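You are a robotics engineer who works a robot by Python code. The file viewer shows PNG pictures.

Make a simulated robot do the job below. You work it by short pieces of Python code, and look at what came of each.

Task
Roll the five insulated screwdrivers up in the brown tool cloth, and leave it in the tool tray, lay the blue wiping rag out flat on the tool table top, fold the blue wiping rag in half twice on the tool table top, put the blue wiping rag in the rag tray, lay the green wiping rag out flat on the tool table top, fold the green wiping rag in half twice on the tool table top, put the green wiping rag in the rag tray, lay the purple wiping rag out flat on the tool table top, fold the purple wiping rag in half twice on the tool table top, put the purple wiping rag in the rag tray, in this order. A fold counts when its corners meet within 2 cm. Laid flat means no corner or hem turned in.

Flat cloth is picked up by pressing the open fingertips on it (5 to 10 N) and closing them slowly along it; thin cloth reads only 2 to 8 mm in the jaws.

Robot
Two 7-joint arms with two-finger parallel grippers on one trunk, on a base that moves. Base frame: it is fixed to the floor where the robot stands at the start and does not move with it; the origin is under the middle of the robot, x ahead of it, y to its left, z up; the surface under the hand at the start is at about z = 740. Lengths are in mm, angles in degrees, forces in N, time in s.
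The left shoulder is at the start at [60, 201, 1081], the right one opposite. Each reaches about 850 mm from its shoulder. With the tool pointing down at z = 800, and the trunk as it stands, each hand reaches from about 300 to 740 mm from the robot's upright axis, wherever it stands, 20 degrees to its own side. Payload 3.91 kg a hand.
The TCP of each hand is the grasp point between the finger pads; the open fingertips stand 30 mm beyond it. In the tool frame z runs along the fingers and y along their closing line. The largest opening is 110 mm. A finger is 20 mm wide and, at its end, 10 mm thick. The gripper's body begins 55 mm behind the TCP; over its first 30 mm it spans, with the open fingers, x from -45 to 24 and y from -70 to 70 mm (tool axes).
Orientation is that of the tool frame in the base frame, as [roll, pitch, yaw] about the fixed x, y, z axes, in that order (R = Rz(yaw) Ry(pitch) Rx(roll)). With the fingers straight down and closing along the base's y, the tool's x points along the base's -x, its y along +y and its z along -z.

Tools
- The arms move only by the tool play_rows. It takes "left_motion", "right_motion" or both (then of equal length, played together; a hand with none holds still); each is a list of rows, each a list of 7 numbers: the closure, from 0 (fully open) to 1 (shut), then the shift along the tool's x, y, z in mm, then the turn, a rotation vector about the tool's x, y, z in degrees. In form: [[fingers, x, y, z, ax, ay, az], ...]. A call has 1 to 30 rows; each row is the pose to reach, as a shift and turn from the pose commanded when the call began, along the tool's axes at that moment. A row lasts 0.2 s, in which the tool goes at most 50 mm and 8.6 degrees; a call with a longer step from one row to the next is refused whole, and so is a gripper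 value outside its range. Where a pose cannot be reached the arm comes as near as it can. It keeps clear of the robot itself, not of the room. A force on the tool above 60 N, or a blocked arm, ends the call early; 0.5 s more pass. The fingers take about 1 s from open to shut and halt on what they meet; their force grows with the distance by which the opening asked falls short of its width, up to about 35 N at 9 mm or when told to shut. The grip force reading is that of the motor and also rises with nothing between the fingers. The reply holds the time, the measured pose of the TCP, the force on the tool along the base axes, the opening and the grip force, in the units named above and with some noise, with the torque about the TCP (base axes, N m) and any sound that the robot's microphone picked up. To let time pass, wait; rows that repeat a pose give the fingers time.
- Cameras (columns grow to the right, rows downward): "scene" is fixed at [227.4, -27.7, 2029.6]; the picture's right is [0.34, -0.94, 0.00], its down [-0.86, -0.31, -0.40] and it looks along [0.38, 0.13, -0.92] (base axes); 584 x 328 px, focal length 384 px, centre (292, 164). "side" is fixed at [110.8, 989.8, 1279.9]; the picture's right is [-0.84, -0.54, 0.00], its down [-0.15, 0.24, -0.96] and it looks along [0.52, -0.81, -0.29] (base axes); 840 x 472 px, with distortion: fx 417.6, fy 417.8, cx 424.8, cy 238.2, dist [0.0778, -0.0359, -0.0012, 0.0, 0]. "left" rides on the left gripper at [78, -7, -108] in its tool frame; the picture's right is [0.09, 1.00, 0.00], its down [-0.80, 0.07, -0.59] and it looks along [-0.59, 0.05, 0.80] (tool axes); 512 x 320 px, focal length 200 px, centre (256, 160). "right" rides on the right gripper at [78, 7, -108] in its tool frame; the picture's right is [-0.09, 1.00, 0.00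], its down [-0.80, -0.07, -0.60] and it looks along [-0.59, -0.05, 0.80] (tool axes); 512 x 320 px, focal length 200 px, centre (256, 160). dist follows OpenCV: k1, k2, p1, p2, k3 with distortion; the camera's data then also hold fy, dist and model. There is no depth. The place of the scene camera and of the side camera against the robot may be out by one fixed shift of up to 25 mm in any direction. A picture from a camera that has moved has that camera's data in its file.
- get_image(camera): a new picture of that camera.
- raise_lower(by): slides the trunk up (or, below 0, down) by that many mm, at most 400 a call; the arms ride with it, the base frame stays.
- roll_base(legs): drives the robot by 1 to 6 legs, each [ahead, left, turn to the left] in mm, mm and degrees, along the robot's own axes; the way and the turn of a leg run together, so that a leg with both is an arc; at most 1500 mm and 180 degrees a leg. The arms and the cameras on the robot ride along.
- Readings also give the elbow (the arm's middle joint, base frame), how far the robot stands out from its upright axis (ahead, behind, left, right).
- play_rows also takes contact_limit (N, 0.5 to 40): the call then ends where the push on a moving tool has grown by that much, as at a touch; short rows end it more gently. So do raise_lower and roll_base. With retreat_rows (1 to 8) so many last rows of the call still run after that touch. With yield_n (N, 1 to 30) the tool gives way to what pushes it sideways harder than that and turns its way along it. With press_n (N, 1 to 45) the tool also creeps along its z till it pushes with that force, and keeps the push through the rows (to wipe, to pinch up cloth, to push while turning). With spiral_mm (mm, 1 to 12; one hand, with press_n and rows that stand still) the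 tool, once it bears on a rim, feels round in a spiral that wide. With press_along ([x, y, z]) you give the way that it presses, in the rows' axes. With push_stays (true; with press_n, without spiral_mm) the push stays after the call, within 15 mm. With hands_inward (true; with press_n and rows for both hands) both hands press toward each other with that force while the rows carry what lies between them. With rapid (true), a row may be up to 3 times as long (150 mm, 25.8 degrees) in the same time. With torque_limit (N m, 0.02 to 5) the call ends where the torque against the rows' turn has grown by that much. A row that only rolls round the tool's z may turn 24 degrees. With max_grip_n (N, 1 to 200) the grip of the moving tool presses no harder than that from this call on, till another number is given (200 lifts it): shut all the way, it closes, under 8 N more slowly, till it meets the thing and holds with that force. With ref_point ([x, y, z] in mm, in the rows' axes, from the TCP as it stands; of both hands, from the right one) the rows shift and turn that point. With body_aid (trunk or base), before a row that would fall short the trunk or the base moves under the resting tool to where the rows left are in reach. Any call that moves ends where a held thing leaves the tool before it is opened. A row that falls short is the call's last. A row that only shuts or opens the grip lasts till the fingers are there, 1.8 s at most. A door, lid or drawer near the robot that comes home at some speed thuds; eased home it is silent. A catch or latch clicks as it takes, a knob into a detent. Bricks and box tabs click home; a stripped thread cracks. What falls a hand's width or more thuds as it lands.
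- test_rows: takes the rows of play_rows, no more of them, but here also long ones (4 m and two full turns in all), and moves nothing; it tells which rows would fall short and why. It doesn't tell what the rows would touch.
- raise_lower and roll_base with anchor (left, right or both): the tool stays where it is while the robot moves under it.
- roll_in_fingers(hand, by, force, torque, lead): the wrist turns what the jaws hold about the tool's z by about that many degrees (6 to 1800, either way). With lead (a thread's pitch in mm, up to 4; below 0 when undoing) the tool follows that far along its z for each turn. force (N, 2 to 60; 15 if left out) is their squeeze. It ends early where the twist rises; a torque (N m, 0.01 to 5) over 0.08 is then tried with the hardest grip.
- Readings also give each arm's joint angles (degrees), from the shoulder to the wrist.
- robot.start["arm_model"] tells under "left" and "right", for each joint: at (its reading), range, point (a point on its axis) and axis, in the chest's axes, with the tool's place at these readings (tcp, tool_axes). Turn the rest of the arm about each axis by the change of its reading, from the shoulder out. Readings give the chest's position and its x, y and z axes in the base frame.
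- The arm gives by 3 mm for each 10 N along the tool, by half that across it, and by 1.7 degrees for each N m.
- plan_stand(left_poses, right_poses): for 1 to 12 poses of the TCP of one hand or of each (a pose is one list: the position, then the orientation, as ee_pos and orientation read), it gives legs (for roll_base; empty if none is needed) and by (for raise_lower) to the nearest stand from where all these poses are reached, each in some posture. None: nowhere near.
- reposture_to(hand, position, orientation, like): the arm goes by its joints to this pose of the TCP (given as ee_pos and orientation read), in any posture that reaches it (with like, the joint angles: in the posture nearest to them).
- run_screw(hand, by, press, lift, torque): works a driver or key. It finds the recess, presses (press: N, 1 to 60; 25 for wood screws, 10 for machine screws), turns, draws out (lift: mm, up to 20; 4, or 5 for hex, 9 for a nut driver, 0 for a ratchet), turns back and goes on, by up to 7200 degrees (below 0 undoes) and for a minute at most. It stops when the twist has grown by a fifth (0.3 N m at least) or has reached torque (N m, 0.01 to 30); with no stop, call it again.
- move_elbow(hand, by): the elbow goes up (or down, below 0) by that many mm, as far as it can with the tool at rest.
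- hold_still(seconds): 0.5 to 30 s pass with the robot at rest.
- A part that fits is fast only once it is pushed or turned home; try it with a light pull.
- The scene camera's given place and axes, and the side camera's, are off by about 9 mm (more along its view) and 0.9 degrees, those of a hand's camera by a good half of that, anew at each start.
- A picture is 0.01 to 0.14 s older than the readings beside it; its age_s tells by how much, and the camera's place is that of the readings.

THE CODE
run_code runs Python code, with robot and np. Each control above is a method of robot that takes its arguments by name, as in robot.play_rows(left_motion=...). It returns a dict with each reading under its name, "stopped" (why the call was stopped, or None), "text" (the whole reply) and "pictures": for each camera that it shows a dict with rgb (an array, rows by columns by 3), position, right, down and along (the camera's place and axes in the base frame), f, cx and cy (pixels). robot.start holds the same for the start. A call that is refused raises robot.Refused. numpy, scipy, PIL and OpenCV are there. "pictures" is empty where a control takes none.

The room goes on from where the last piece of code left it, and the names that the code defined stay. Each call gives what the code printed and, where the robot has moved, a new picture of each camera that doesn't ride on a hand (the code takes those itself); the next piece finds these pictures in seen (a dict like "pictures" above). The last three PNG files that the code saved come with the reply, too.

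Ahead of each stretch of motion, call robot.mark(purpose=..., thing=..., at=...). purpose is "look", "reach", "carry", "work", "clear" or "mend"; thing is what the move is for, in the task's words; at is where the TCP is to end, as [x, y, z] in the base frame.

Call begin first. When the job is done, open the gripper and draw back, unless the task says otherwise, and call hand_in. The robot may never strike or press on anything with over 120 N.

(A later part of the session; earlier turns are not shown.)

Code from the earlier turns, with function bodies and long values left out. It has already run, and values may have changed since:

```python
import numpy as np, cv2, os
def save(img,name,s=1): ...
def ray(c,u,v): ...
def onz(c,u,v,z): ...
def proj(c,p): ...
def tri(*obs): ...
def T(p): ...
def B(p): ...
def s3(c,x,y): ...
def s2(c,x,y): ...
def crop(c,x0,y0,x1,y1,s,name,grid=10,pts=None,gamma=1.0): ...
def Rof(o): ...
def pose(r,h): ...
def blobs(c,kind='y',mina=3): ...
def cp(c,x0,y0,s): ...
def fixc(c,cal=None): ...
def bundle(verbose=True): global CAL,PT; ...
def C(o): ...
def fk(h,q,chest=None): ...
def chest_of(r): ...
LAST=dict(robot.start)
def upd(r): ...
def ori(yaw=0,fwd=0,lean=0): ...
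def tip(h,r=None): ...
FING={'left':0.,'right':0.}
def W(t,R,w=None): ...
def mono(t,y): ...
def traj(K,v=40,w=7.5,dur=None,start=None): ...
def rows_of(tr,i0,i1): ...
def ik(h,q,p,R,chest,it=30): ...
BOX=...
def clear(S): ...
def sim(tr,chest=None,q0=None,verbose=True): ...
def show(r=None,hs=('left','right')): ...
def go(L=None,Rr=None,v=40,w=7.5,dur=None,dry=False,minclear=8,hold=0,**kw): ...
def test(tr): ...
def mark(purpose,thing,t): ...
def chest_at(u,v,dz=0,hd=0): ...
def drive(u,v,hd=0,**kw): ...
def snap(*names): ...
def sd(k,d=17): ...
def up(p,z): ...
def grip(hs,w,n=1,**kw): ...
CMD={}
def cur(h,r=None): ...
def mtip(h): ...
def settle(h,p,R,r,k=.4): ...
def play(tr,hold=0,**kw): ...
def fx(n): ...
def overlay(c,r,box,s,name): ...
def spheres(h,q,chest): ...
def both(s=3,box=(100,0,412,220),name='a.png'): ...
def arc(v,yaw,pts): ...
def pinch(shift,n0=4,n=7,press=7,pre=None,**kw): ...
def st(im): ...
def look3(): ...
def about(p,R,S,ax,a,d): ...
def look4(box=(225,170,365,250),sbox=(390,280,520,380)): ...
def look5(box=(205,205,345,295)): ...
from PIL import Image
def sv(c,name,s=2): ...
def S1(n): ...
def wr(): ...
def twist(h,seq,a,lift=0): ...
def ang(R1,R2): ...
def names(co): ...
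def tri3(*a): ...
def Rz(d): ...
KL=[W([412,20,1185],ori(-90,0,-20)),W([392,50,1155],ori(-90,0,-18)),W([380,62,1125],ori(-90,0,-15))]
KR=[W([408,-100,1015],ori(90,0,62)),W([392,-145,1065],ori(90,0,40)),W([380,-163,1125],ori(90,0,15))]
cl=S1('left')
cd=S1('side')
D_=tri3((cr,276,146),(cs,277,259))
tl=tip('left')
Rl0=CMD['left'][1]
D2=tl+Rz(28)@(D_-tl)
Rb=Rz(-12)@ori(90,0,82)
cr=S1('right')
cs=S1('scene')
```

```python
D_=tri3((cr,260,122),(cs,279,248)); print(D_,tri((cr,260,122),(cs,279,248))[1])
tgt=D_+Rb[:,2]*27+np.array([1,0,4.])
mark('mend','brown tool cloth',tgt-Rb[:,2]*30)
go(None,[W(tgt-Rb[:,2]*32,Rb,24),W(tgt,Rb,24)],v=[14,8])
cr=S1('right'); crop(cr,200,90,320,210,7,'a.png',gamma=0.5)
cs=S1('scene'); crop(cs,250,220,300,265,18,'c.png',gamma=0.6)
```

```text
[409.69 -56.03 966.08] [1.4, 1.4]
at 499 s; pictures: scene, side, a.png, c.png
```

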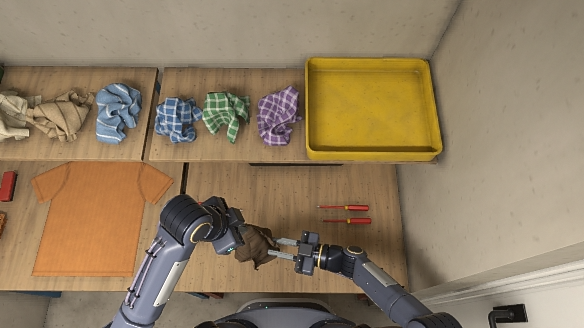

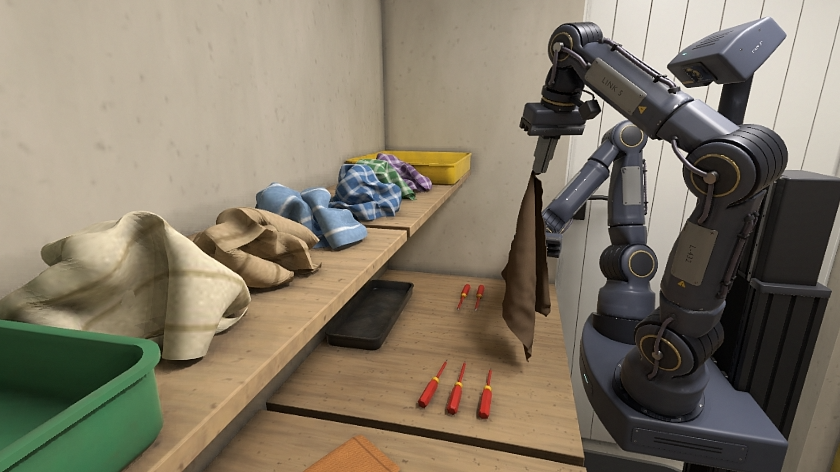

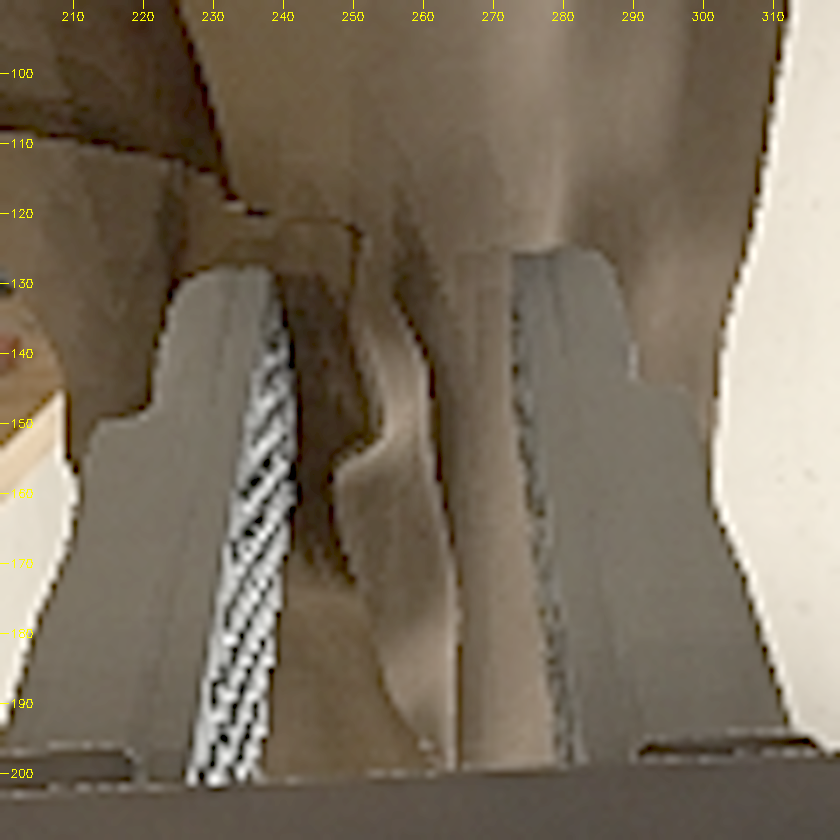

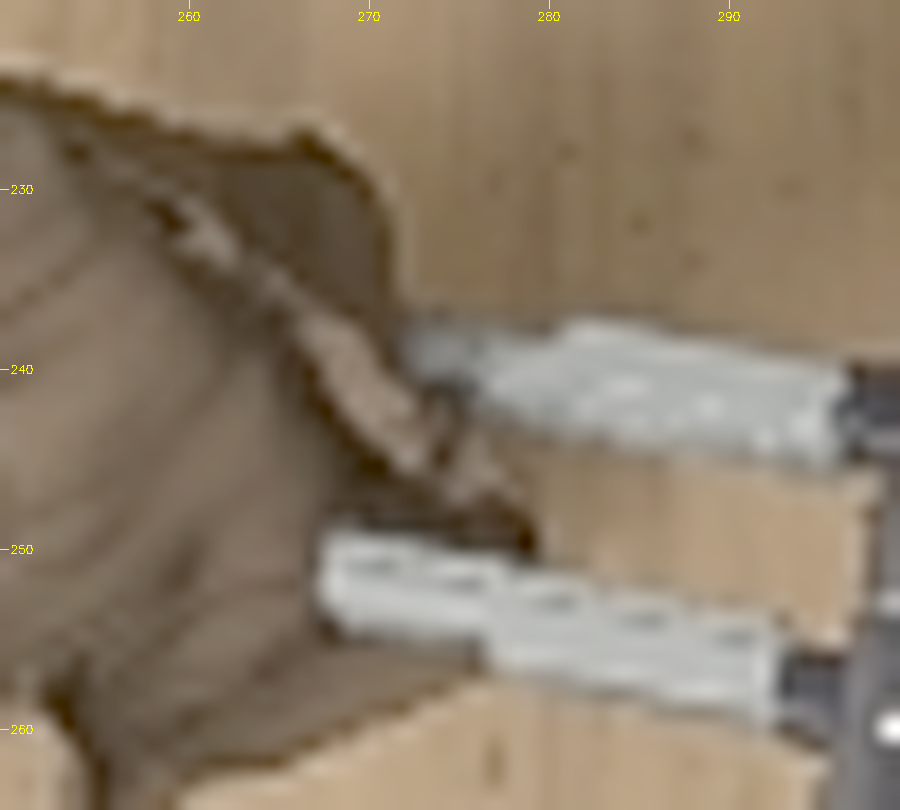

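```python
go(None,[W(tgt+np.array([2,0,0]),Rb,0)],dur=[4],hold=2)
show(hs=('right',))
KL=[W([405,40,1170],ori(-80,0,-20)),W([395,55,1150],ori(-90,0,-18))]
KR=[W([410,-75,985],ori(85,0,68)),W([398,-130,1040],ori(90,0,45))]
mark('mend','brown tool cloth',[398,-151,1061])
go(KL,KR,v=18,hold=2)
show()
cl=S1('left'); cr=S1('right'); cd=S1('side'); cs=S1('scene')
crop(cr,130,0,390,220,4,'a.png',gamma=0.7)
crop(cs,215,215,345,295,9,'b.png',gamma=0.6)
```

```text
right tip [418.77 -28.99 967.17] w 8.7 g 11.0 F [ 0.19  0.25 -0.7 ] q [ -20.    6.   -8.  137.   92.   54. -142.] elb [ 186. -376. 1219.]
t 506.3 stopped None chest [ 91.06 -69.85 902.  ]
left tip [ 395.39   53.95 1150.55] w 2.0 g 35.5 F [0.76 0.05 0.9 ] q [-34.   1.   0.  70.  -2. 111. -56.] elb [ 148.  247. 1220.]
right tip [ 397.24 -129.52 1038.86] w 8.7 g 11.3 F [-0.36  0.77 -0.7 ] q [-21.  -9.  -3. 106.  24.  75. -76.] elb [ 103. -403. 1209.]
t 508.6 stopped None chest [ 91.02 -69.95 902.  ]
at 511 s; pictures: scene, side, a.png, b.png
```

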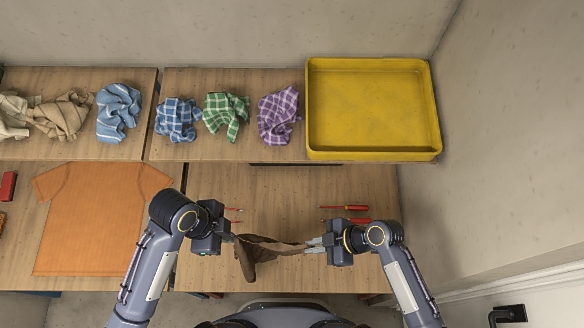

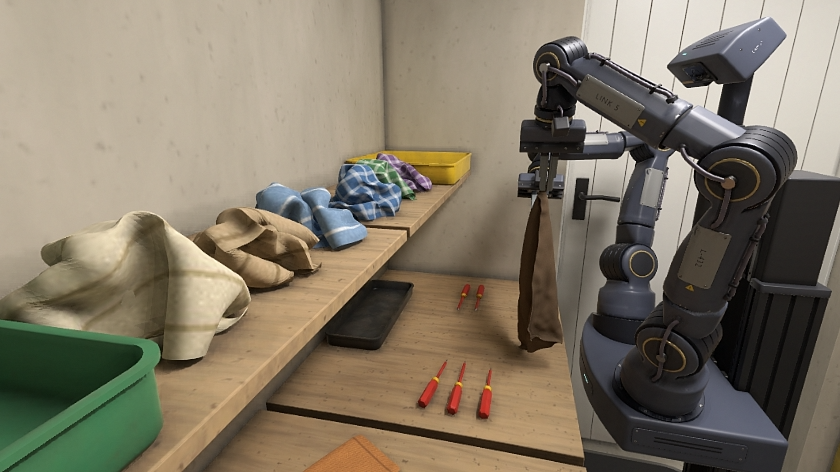

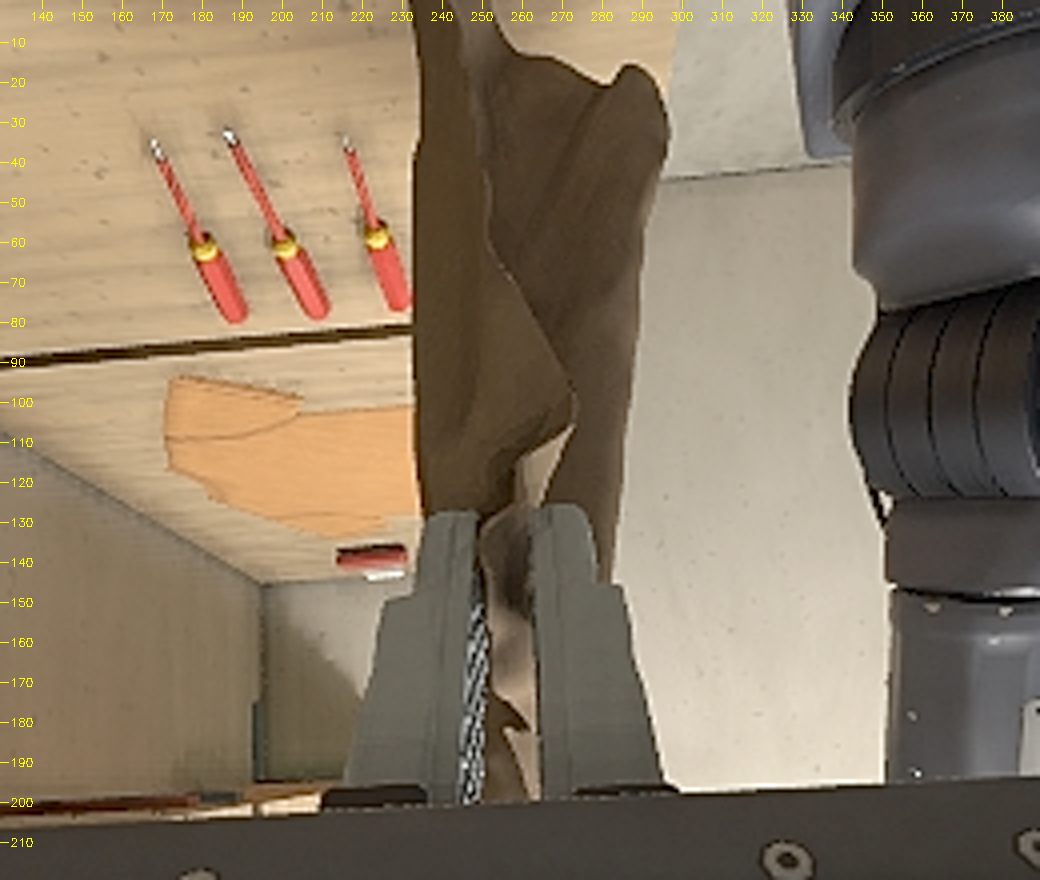

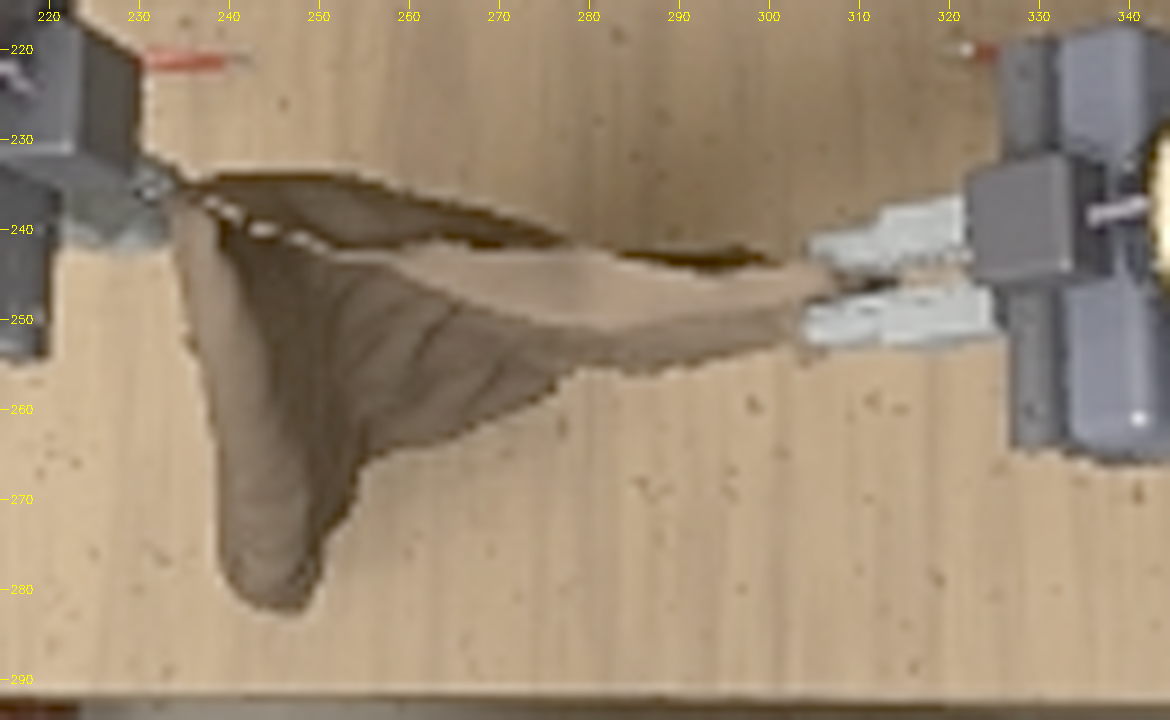

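```python
print(FING)
KL=[W([385,66,1125],ori(-90,0,-15))]
KR=[W([385,-166,1125],ori(90,0,15))]
mark('mend','brown tool cloth',[385,-174,1154])
go(KL,KR,v=18,hold=4)
show()
cl=S1('left'); cr=S1('right'); cd=S1('side'); cs=S1('scene')
crop(cr,130,0,390,220,4,'a.png',gamma=0.7)
crop(cs,215,215,345,295,9,'b.png',gamma=0.6)
crop(cd,460,150,620,370,5,'c.png',gamma=0.7)
```

```text
{'left': 1.0, 'right': 1.0}
left tip [ 382.97   65.96 1127.62] w 2.0 g 35.4 F [ 0.04  0.41 -0.4 ] q [-34.  -3.   1.  77.  -4. 109. -57.] elb [ 134.  254. 1216.]
right tip [ 384.13 -167.69 1126.24] w 8.7 g 11.1 F [ 0.15 -0.48  0.6 ] q [-28.  -0.  12.  77.  -4. 106. -51.] elb [ 151. -384. 1217.]
t 513.9 stopped None chest [ 91.06 -69.85 902.  ]
at 516 s; pictures: scene, side, a.png, b.png, c.png
```

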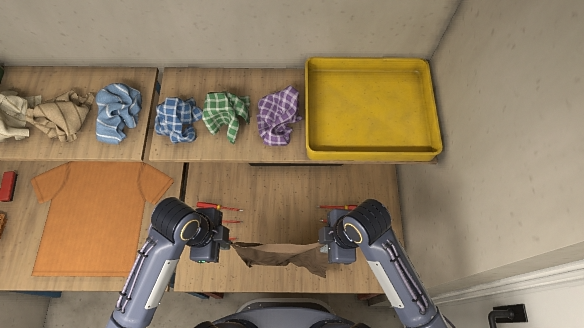

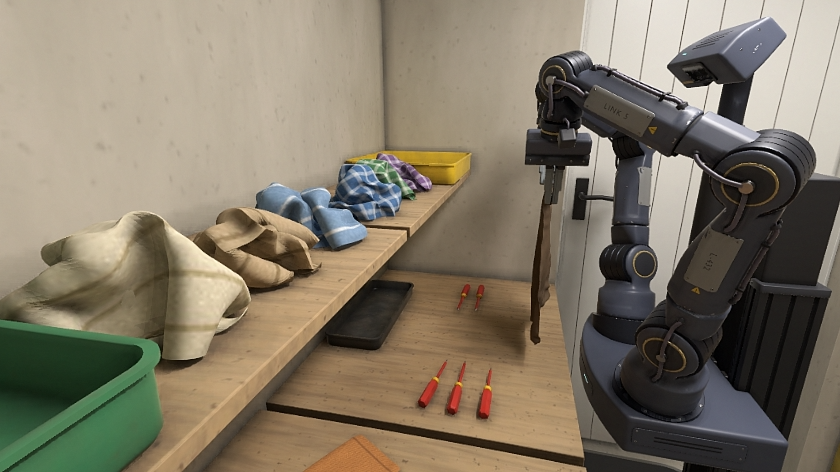

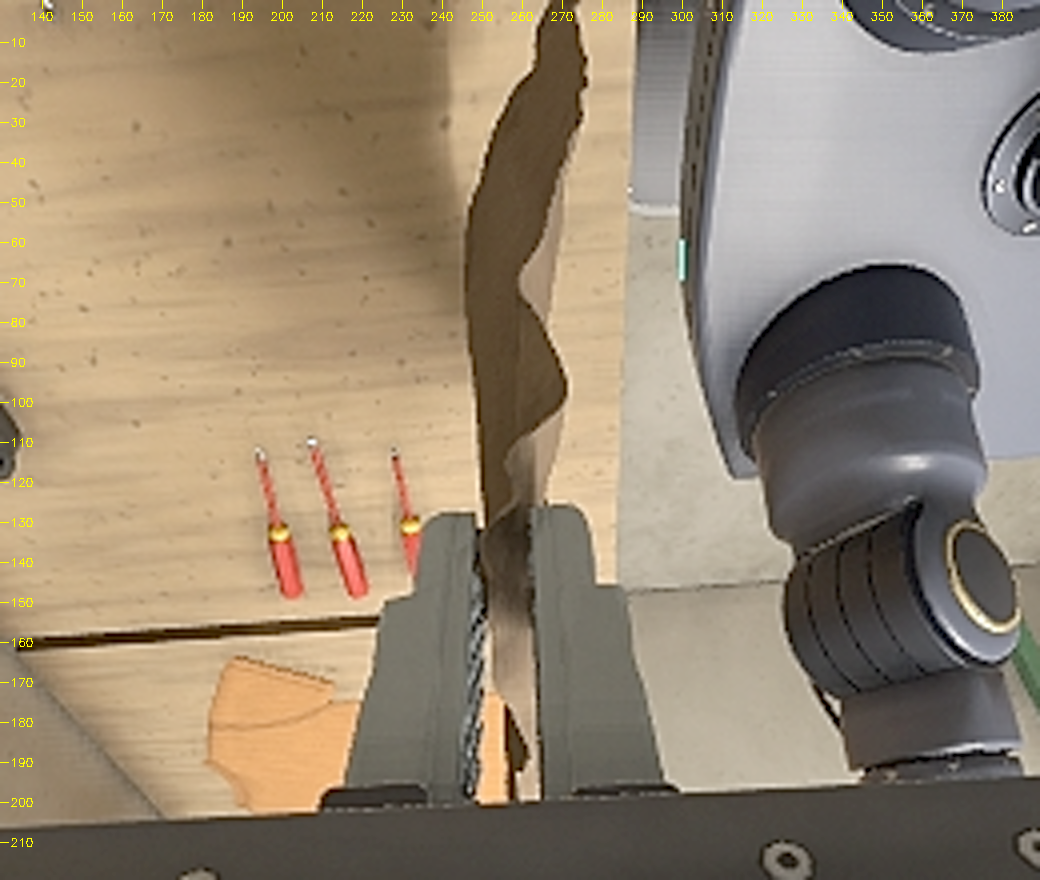

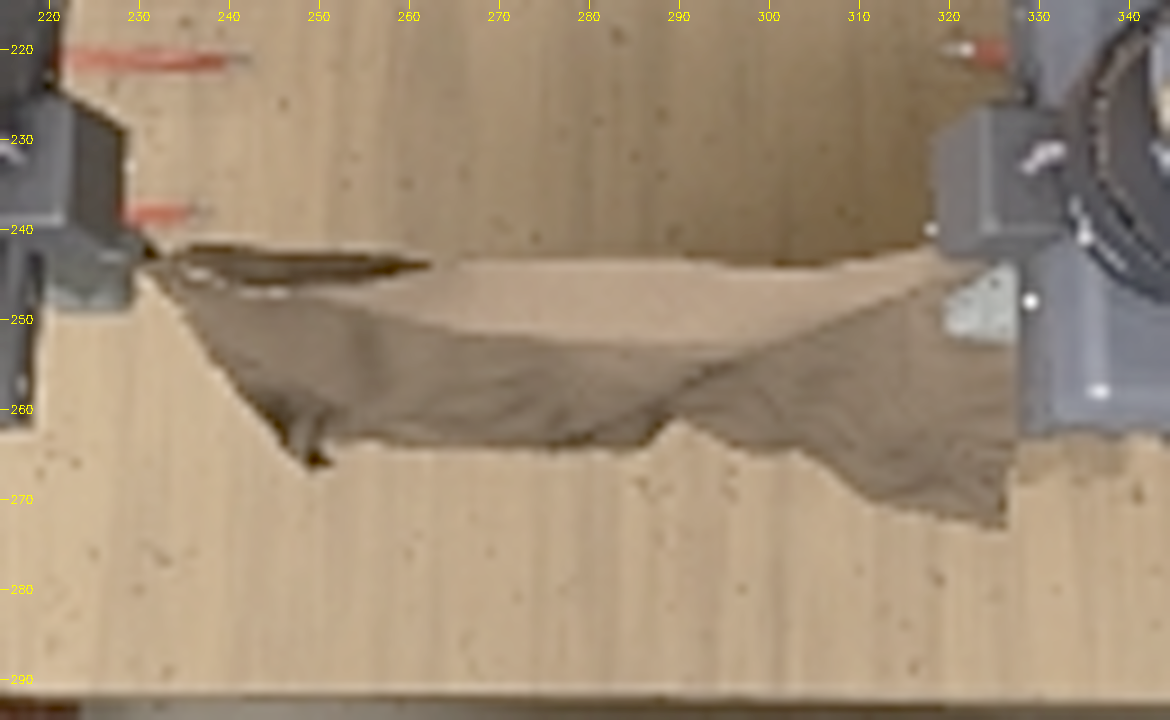

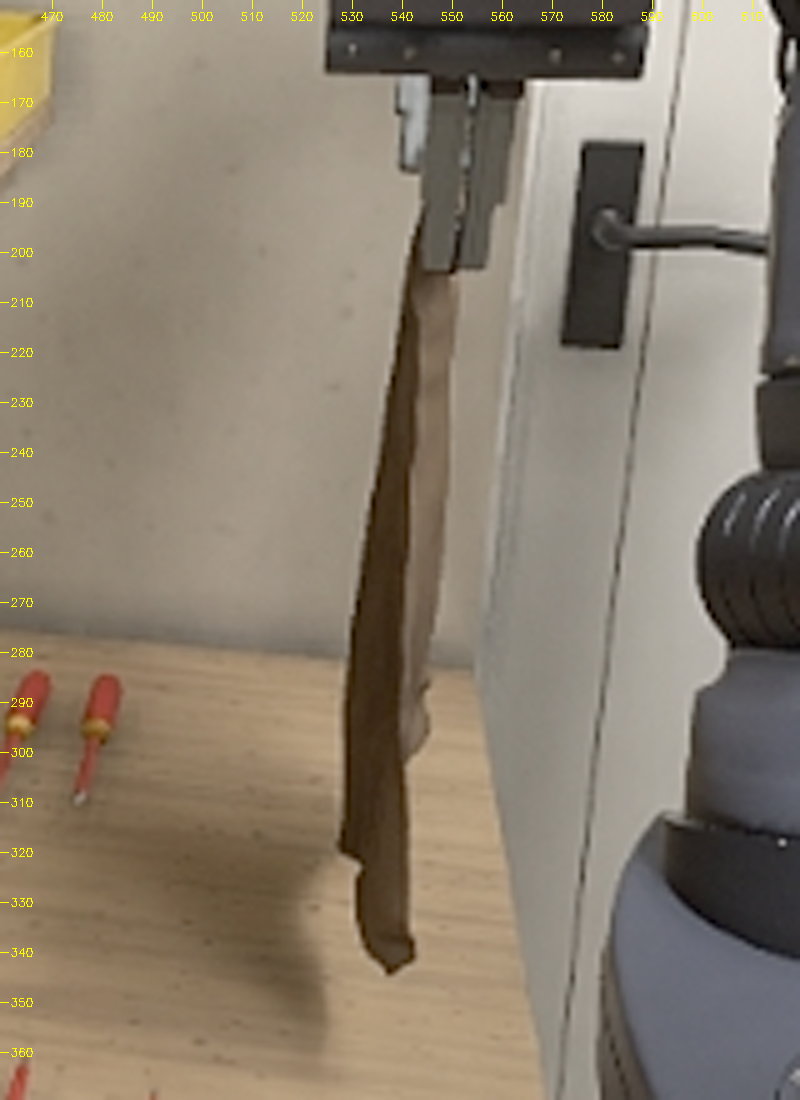

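```python
pts=[(328,1112,0),(345,1075,2),(450,990,14),(550,890,26),(630,810,28),(668,766,22),(682,747,18)]
KL=[W([u_,77,z_],ori(-90,f_,-12)) for u_,z_,f_ in pts]
KR=[W([u_,-175,z_],ori(90,f_,12)) for u_,z_,f_ in pts]
go(KL,KR,v=[20,20,30,30,28,22,14],dry=True)
```

```text
sim left rows 24 clear (59, 'fore-shelf', 24) ikerr 0.2 q [ -9.  41.  -7.  88.  -6.  34. -87.] elbow [ 368.  189. 1152.]
 sim right rows 24 clear (60, 'fore-shelf', 24) ikerr 0.2 q [ -6.  42.   3.  88. -21.  34. -71.] elbow [ 379. -334. 1143.]
 arms (207, 'body/body', 0)
at 516 s; pictures: none, as the robot has not moved
```

```python
mark('mend','brown tool cloth',[673,83,775])
go(KL,KR,v=[16,16,26,26,24,20,12],hold=1)
show()
cl=S1('left'); cr=S1('right'); cd=S1('side'); cs=S1('scene')
crop(cr,130,0,512,220,3,'a.png',gamma=0.7)
crop(cl,0,0,390,220,3,'b.png',gamma=0.7)
crop(cs,205,165,365,295,8,'c.png',gamma=0.7)
```

```text
left tip [683.01  78.08 745.92] w 2.0 g 34.7 F [-0.54 -0.34  1.3 ] q [ -8.  41.  -7.  88.  -6.  33. -87.] elb [ 370.  190. 1149.]
right tip [ 681.09 -174.71  747.97] w 8.3 g 10.5 F [-0.79  1.66  2.4 ] q [ -5.  42.   4.  89. -22.  34. -70.] elb [ 378. -335. 1142.]
t 523.2 stopped None chest [ 91.87 -70.25 902.8 ]
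at 523 s; pictures: scene, side, a.png, b.png, c.png
```

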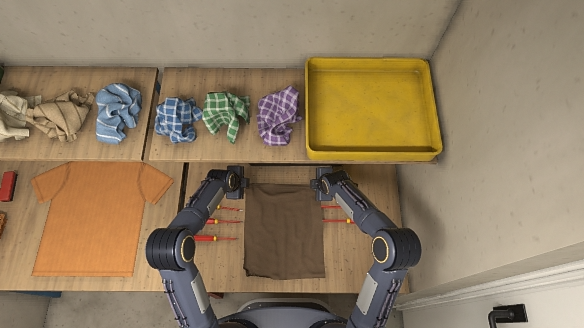

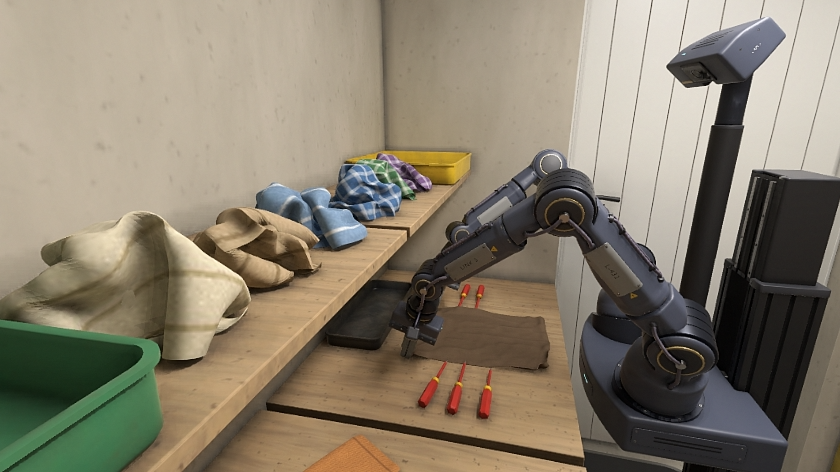

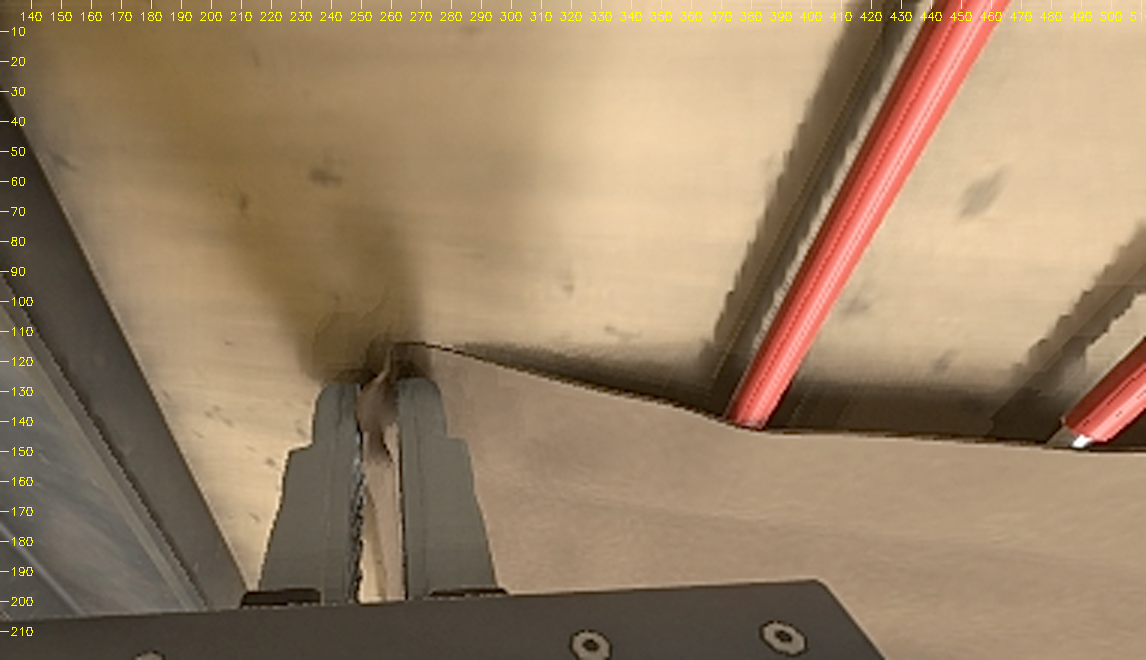

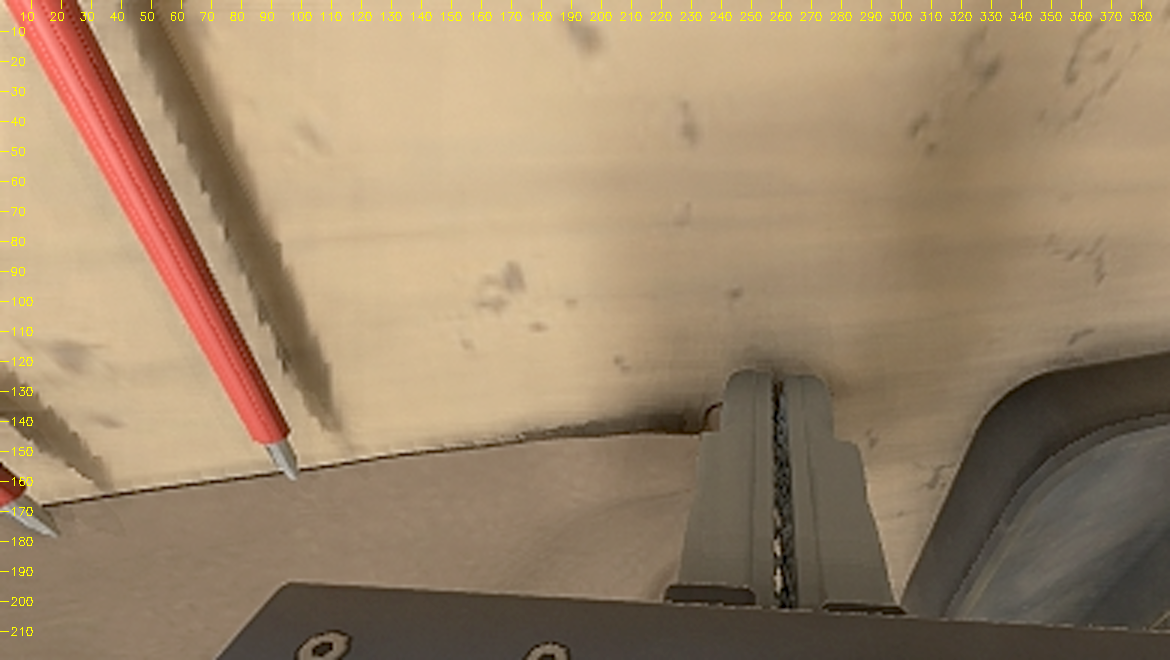

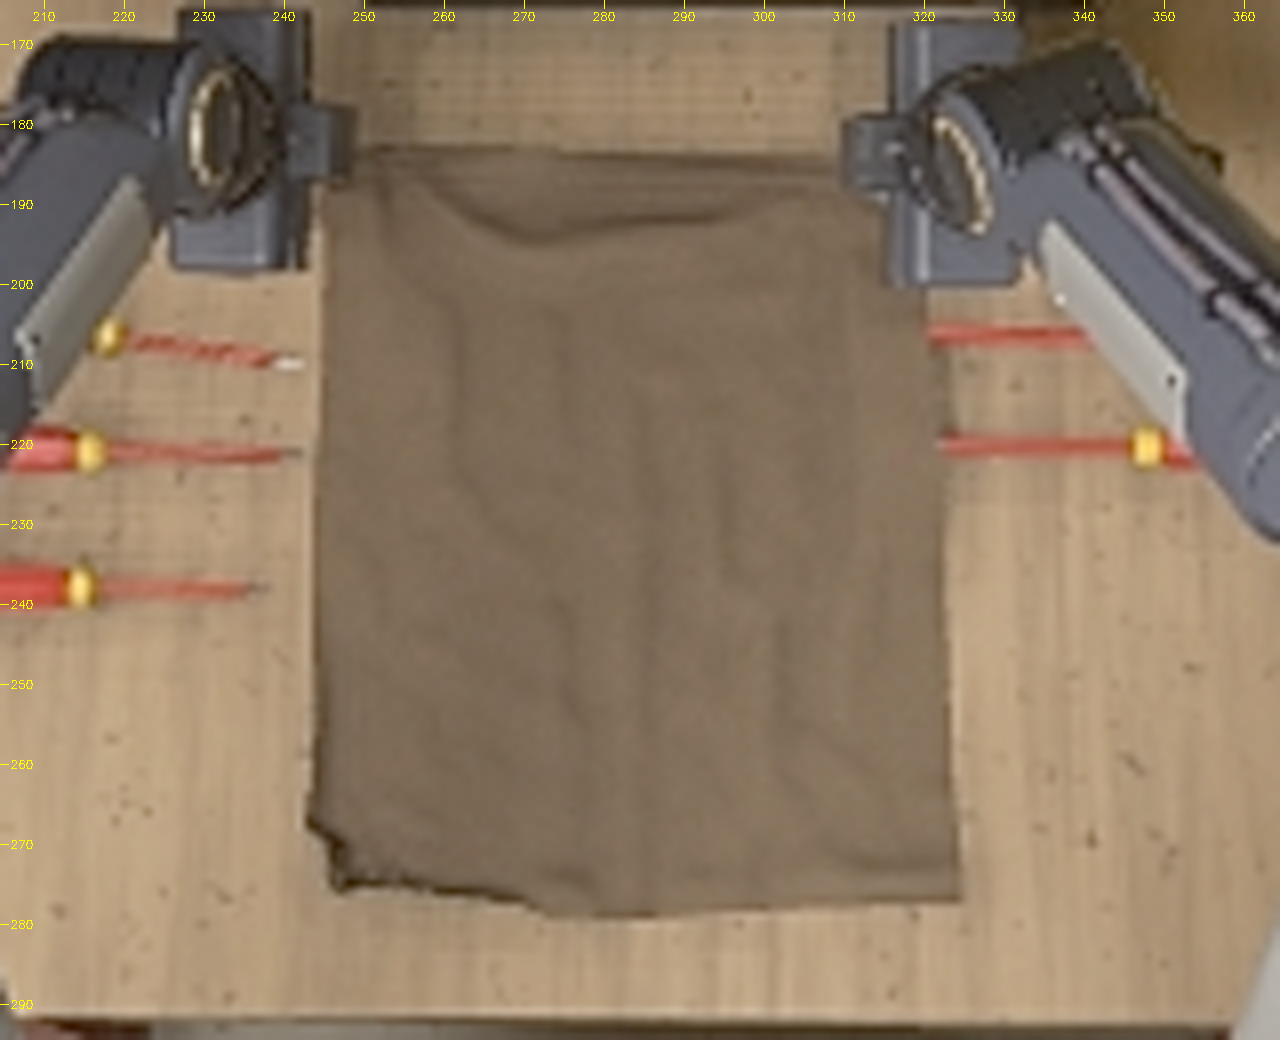

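```python
mark('clear','brown tool cloth',[680,100,830])
KL=[W([684,77,747],ori(-90,18,-12),20),W([714,80,748],ori(-90,18,-12),24),W([705,95,800],ori(-90,22,-5),30)]
KR=[W([684,-175,748],ori(90,18,12),22),W([714,-178,748],ori(90,18,12),24),W([705,-195,800],ori(90,22,5),30)]
go(KL,KR,dur=[3,3,3],dry=True)
go(KL,KR,dur=[3,3,3])
cl=S1('left'); cr=S1('right'); cd=S1('side'); cs=S1('scene')
crop(cr,130,0,512,220,3,'a.png',gamma=0.7)
crop(cl,0,0,390,220,3,'b.png',gamma=0.7)
crop(cs,185,165,385,295,7,'c.png',gamma=0.7)
```

```text
sim left rows 9 clear (22, 'fore-shelf', 9) ikerr 0.3 q [-16.  38. -14.  84. -12.  38. -81.] elbow [ 351.  168. 1171.]
 sim right rows 9 clear (23, 'fore-shelf', 9) ikerr 0.1 q [-12.  39.  -1.  84. -27.  40. -65.] elbow [ 362. -320. 1163.]
 arms (215, 'body/body', 0)
at 526 s; pictures: scene, side, a.png, b.png, c.png
```

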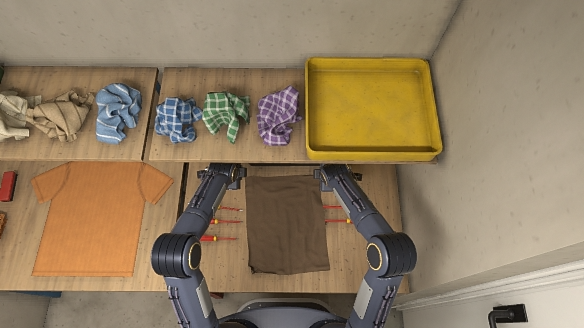

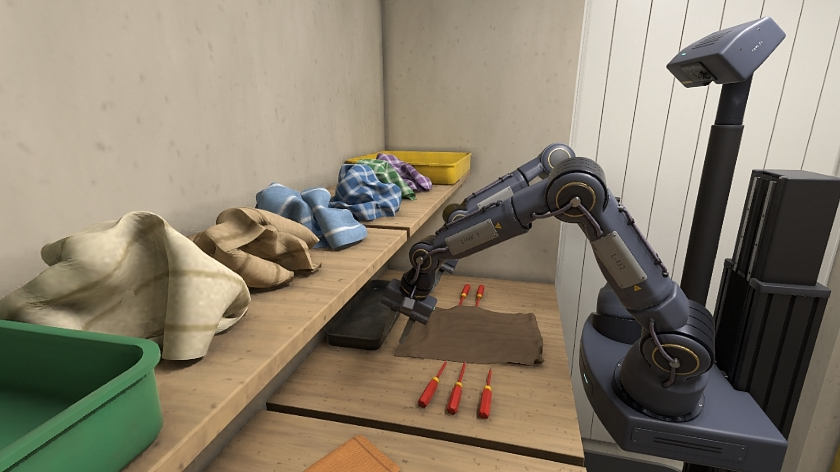

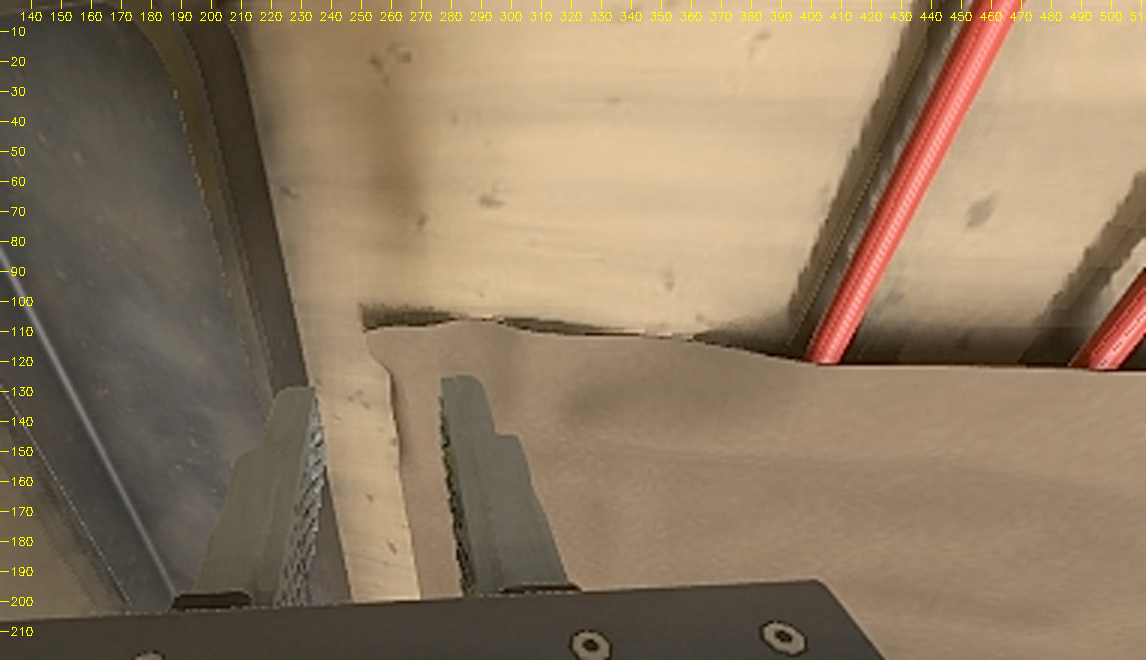

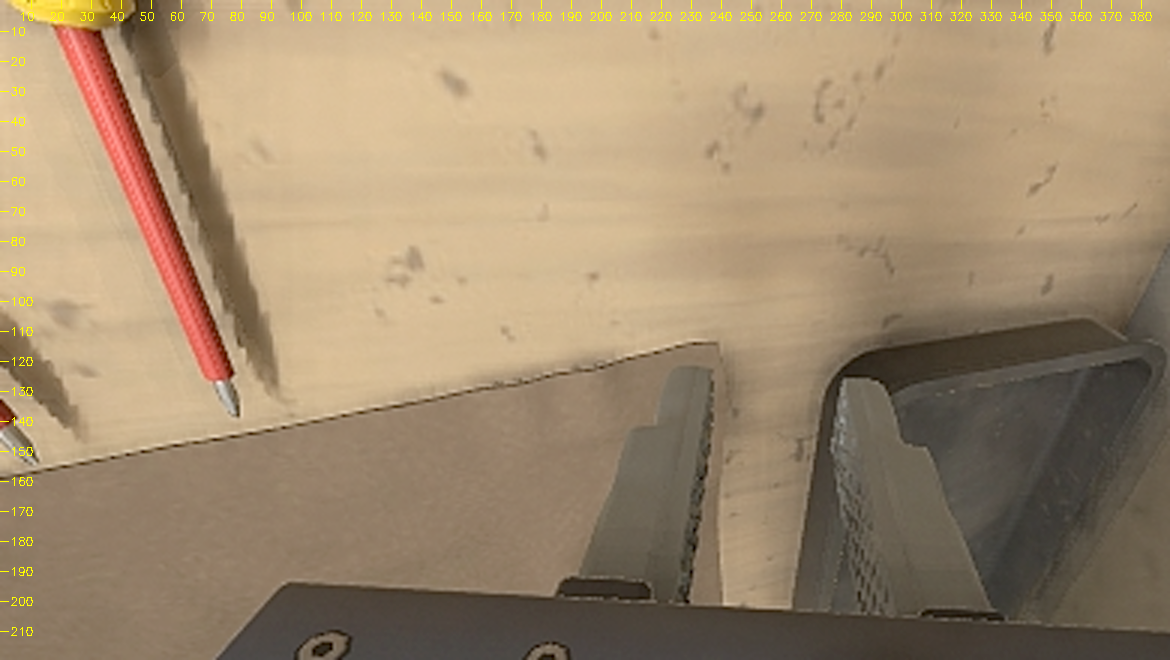

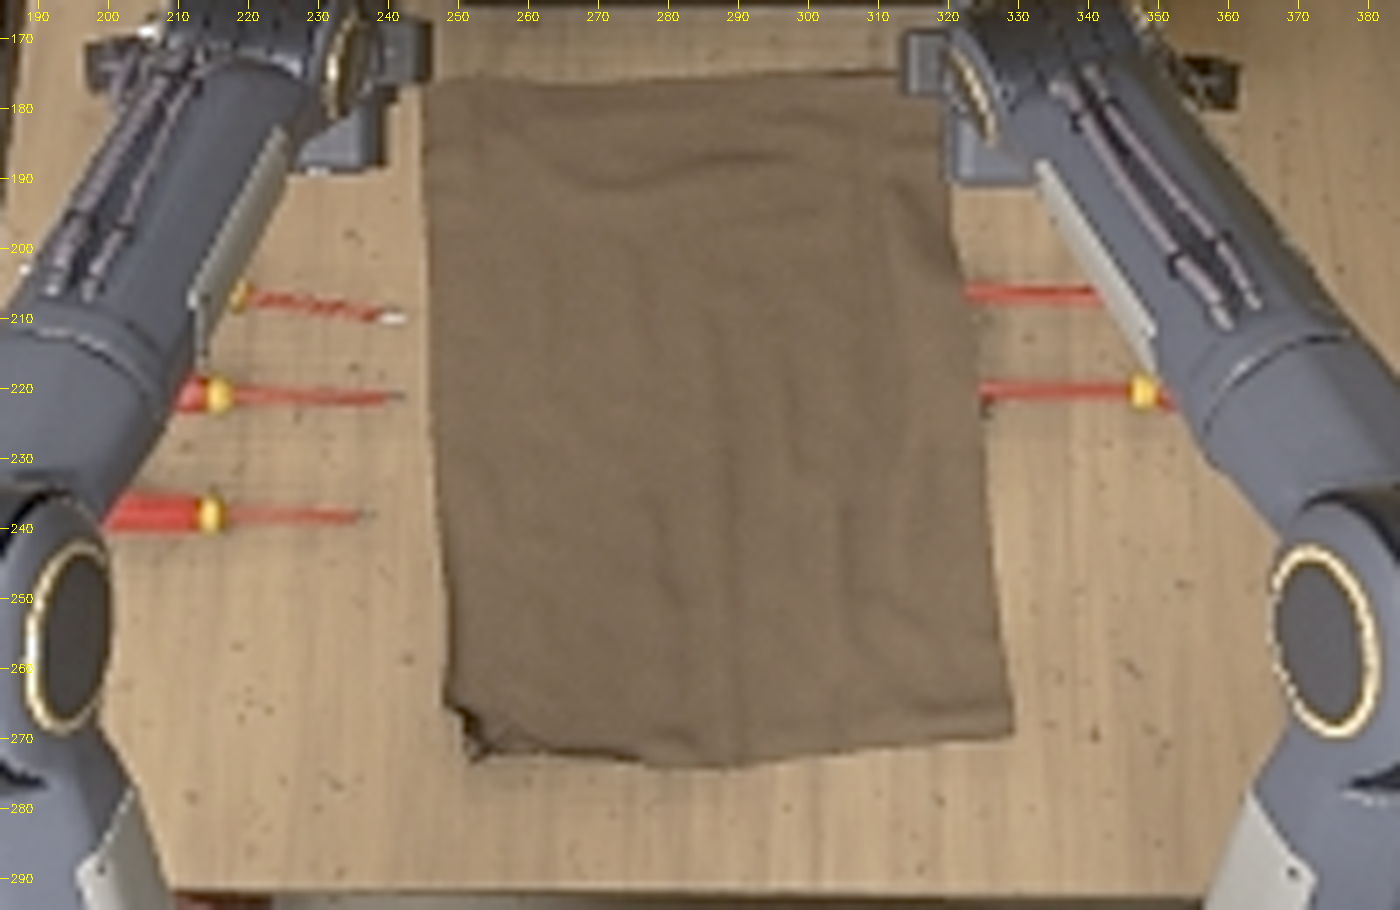

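```python
FL=T(onz(cl,239,114,742)); FR=T(onz(cr,251,109,744))
NL=T(onz(cs,249,273,742)); NR=T(onz(cs,329.3,269.8,742))
print(FL,FR,NL,NR)
for x,y in [(245.2,190),(246,220),(248,255),(321,195),(325,225),(327,250),(280,176.5),(285,274)]: print((x,y),T(onz(cs,x,y,742)))
print('L0',T(onz(cs,196.3,204,750)),T(onz(cs,218.3,206.8,750)),T(onz(cs,242.5,210,750)))
print('L1',T(onz(cs,193,220.3,750)),T(onz(cs,215.7,221,750)),T(onz(cs,242.5,221.3,750)))
print('L2',T(onz(cs,214.6,238,750)),T(onz(cs,238.5,238,750)))
print('R1',T(onz(cs,368.4,207.4,750)),T(onz(cs,346,207,750)),T(onz(cs,316.3,206,750)))
print('R2',T(onz(cs,370.8,220.4,750)),T(onz(cs,348,220.4,750)),T(onz(cs,319.5,220,750)))
```

```text
[711.72  83.76 742.  ] [ 730.46 -189.47  744.  ] [368.78  48.37 742.  ] [ 381.63 -215.53  742.  ]
(245.2, 190) [656.61  77.48 742.  ]
(246, 220) [546.75  68.36 742.  ]
(248, 255) [427.07  54.86 742.  ]
(321, 195) [ 640.61 -193.41  742.  ]
(325, 225) [ 531.89 -205.01  742.  ]
(327, 250) [ 446.33 -209.65  742.  ]
(280, 176.5) [709.77 -45.89 742.  ]
(285, 274) [366.77 -69.83 742.  ]
L0 [600.19 244.63 750.  ] [590.81 166.76 750.  ] [580.13  81.59 750.  ]
L1 [541.69 249.67 750.  ] [540.03 171.37 750.  ] [539.92  79.15 750.  ]
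L2 [481.26 169.9  750.  ] [482.08  89.17 750.  ]
R1 [ 594.06 -357.45  750.  ] [ 594.71 -279.25  750.  ] [ 597.26 -175.53  750.  ]
R2 [ 547.63 -362.52  750.  ] [ 546.82 -283.94  750.  ] [ 547.22 -185.79  750.  ]
at 526 s; pictures: none, as the robot has not moved
```

```python
import inspect
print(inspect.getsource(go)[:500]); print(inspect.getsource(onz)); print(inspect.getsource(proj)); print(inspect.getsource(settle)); print(BOX)
cs,cd,cl,cr=snap('scene','side','left','right')
crop(cs,150,120,450,328,4,'a.png',grid=20,gamma=.75)
crop(cd,0,0,840,472,1.6,'b.png',grid=50,gamma=.8)
im=np.hstack([crop(cl,0,0,512,320,1.6,None,grid=50,gamma=.7),crop(cr,0,0,512,320,1.6,None,grid=50,gamma=.7)]);Image.fromarray(im).save('c.png')
show()
```

```text
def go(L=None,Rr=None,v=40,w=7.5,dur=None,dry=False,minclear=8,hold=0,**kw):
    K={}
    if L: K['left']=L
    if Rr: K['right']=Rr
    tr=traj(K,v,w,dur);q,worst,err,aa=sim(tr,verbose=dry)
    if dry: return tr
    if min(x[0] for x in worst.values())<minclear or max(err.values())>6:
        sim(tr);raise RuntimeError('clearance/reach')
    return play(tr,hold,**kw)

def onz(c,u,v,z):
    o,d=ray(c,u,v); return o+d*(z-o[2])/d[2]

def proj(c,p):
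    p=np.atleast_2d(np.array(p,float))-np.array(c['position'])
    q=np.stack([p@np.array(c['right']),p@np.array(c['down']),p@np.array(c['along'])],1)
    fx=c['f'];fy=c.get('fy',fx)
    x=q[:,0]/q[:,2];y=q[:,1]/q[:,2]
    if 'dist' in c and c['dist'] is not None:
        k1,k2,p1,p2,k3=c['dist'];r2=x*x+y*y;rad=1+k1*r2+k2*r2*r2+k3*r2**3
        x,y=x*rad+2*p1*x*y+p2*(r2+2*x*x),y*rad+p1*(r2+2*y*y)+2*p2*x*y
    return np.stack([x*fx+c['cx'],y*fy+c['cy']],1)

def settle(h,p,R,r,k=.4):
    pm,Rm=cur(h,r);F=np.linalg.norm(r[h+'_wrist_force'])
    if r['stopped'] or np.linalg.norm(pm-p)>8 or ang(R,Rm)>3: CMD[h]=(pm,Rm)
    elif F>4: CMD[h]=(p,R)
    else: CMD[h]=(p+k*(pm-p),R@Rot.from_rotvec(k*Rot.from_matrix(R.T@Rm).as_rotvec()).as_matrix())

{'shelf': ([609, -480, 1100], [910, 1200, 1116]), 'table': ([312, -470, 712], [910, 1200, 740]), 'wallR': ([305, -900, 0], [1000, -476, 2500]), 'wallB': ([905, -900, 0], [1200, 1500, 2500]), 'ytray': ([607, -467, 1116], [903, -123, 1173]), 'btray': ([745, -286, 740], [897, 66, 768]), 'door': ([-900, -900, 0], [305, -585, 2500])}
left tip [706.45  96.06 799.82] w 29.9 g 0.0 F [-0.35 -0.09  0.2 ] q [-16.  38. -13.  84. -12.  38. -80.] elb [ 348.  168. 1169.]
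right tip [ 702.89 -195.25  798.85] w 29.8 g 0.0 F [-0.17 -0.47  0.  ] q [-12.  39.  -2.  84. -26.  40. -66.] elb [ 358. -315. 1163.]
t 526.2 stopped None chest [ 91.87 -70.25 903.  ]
at 526 s; pictures: a.png, b.png, c.png
```

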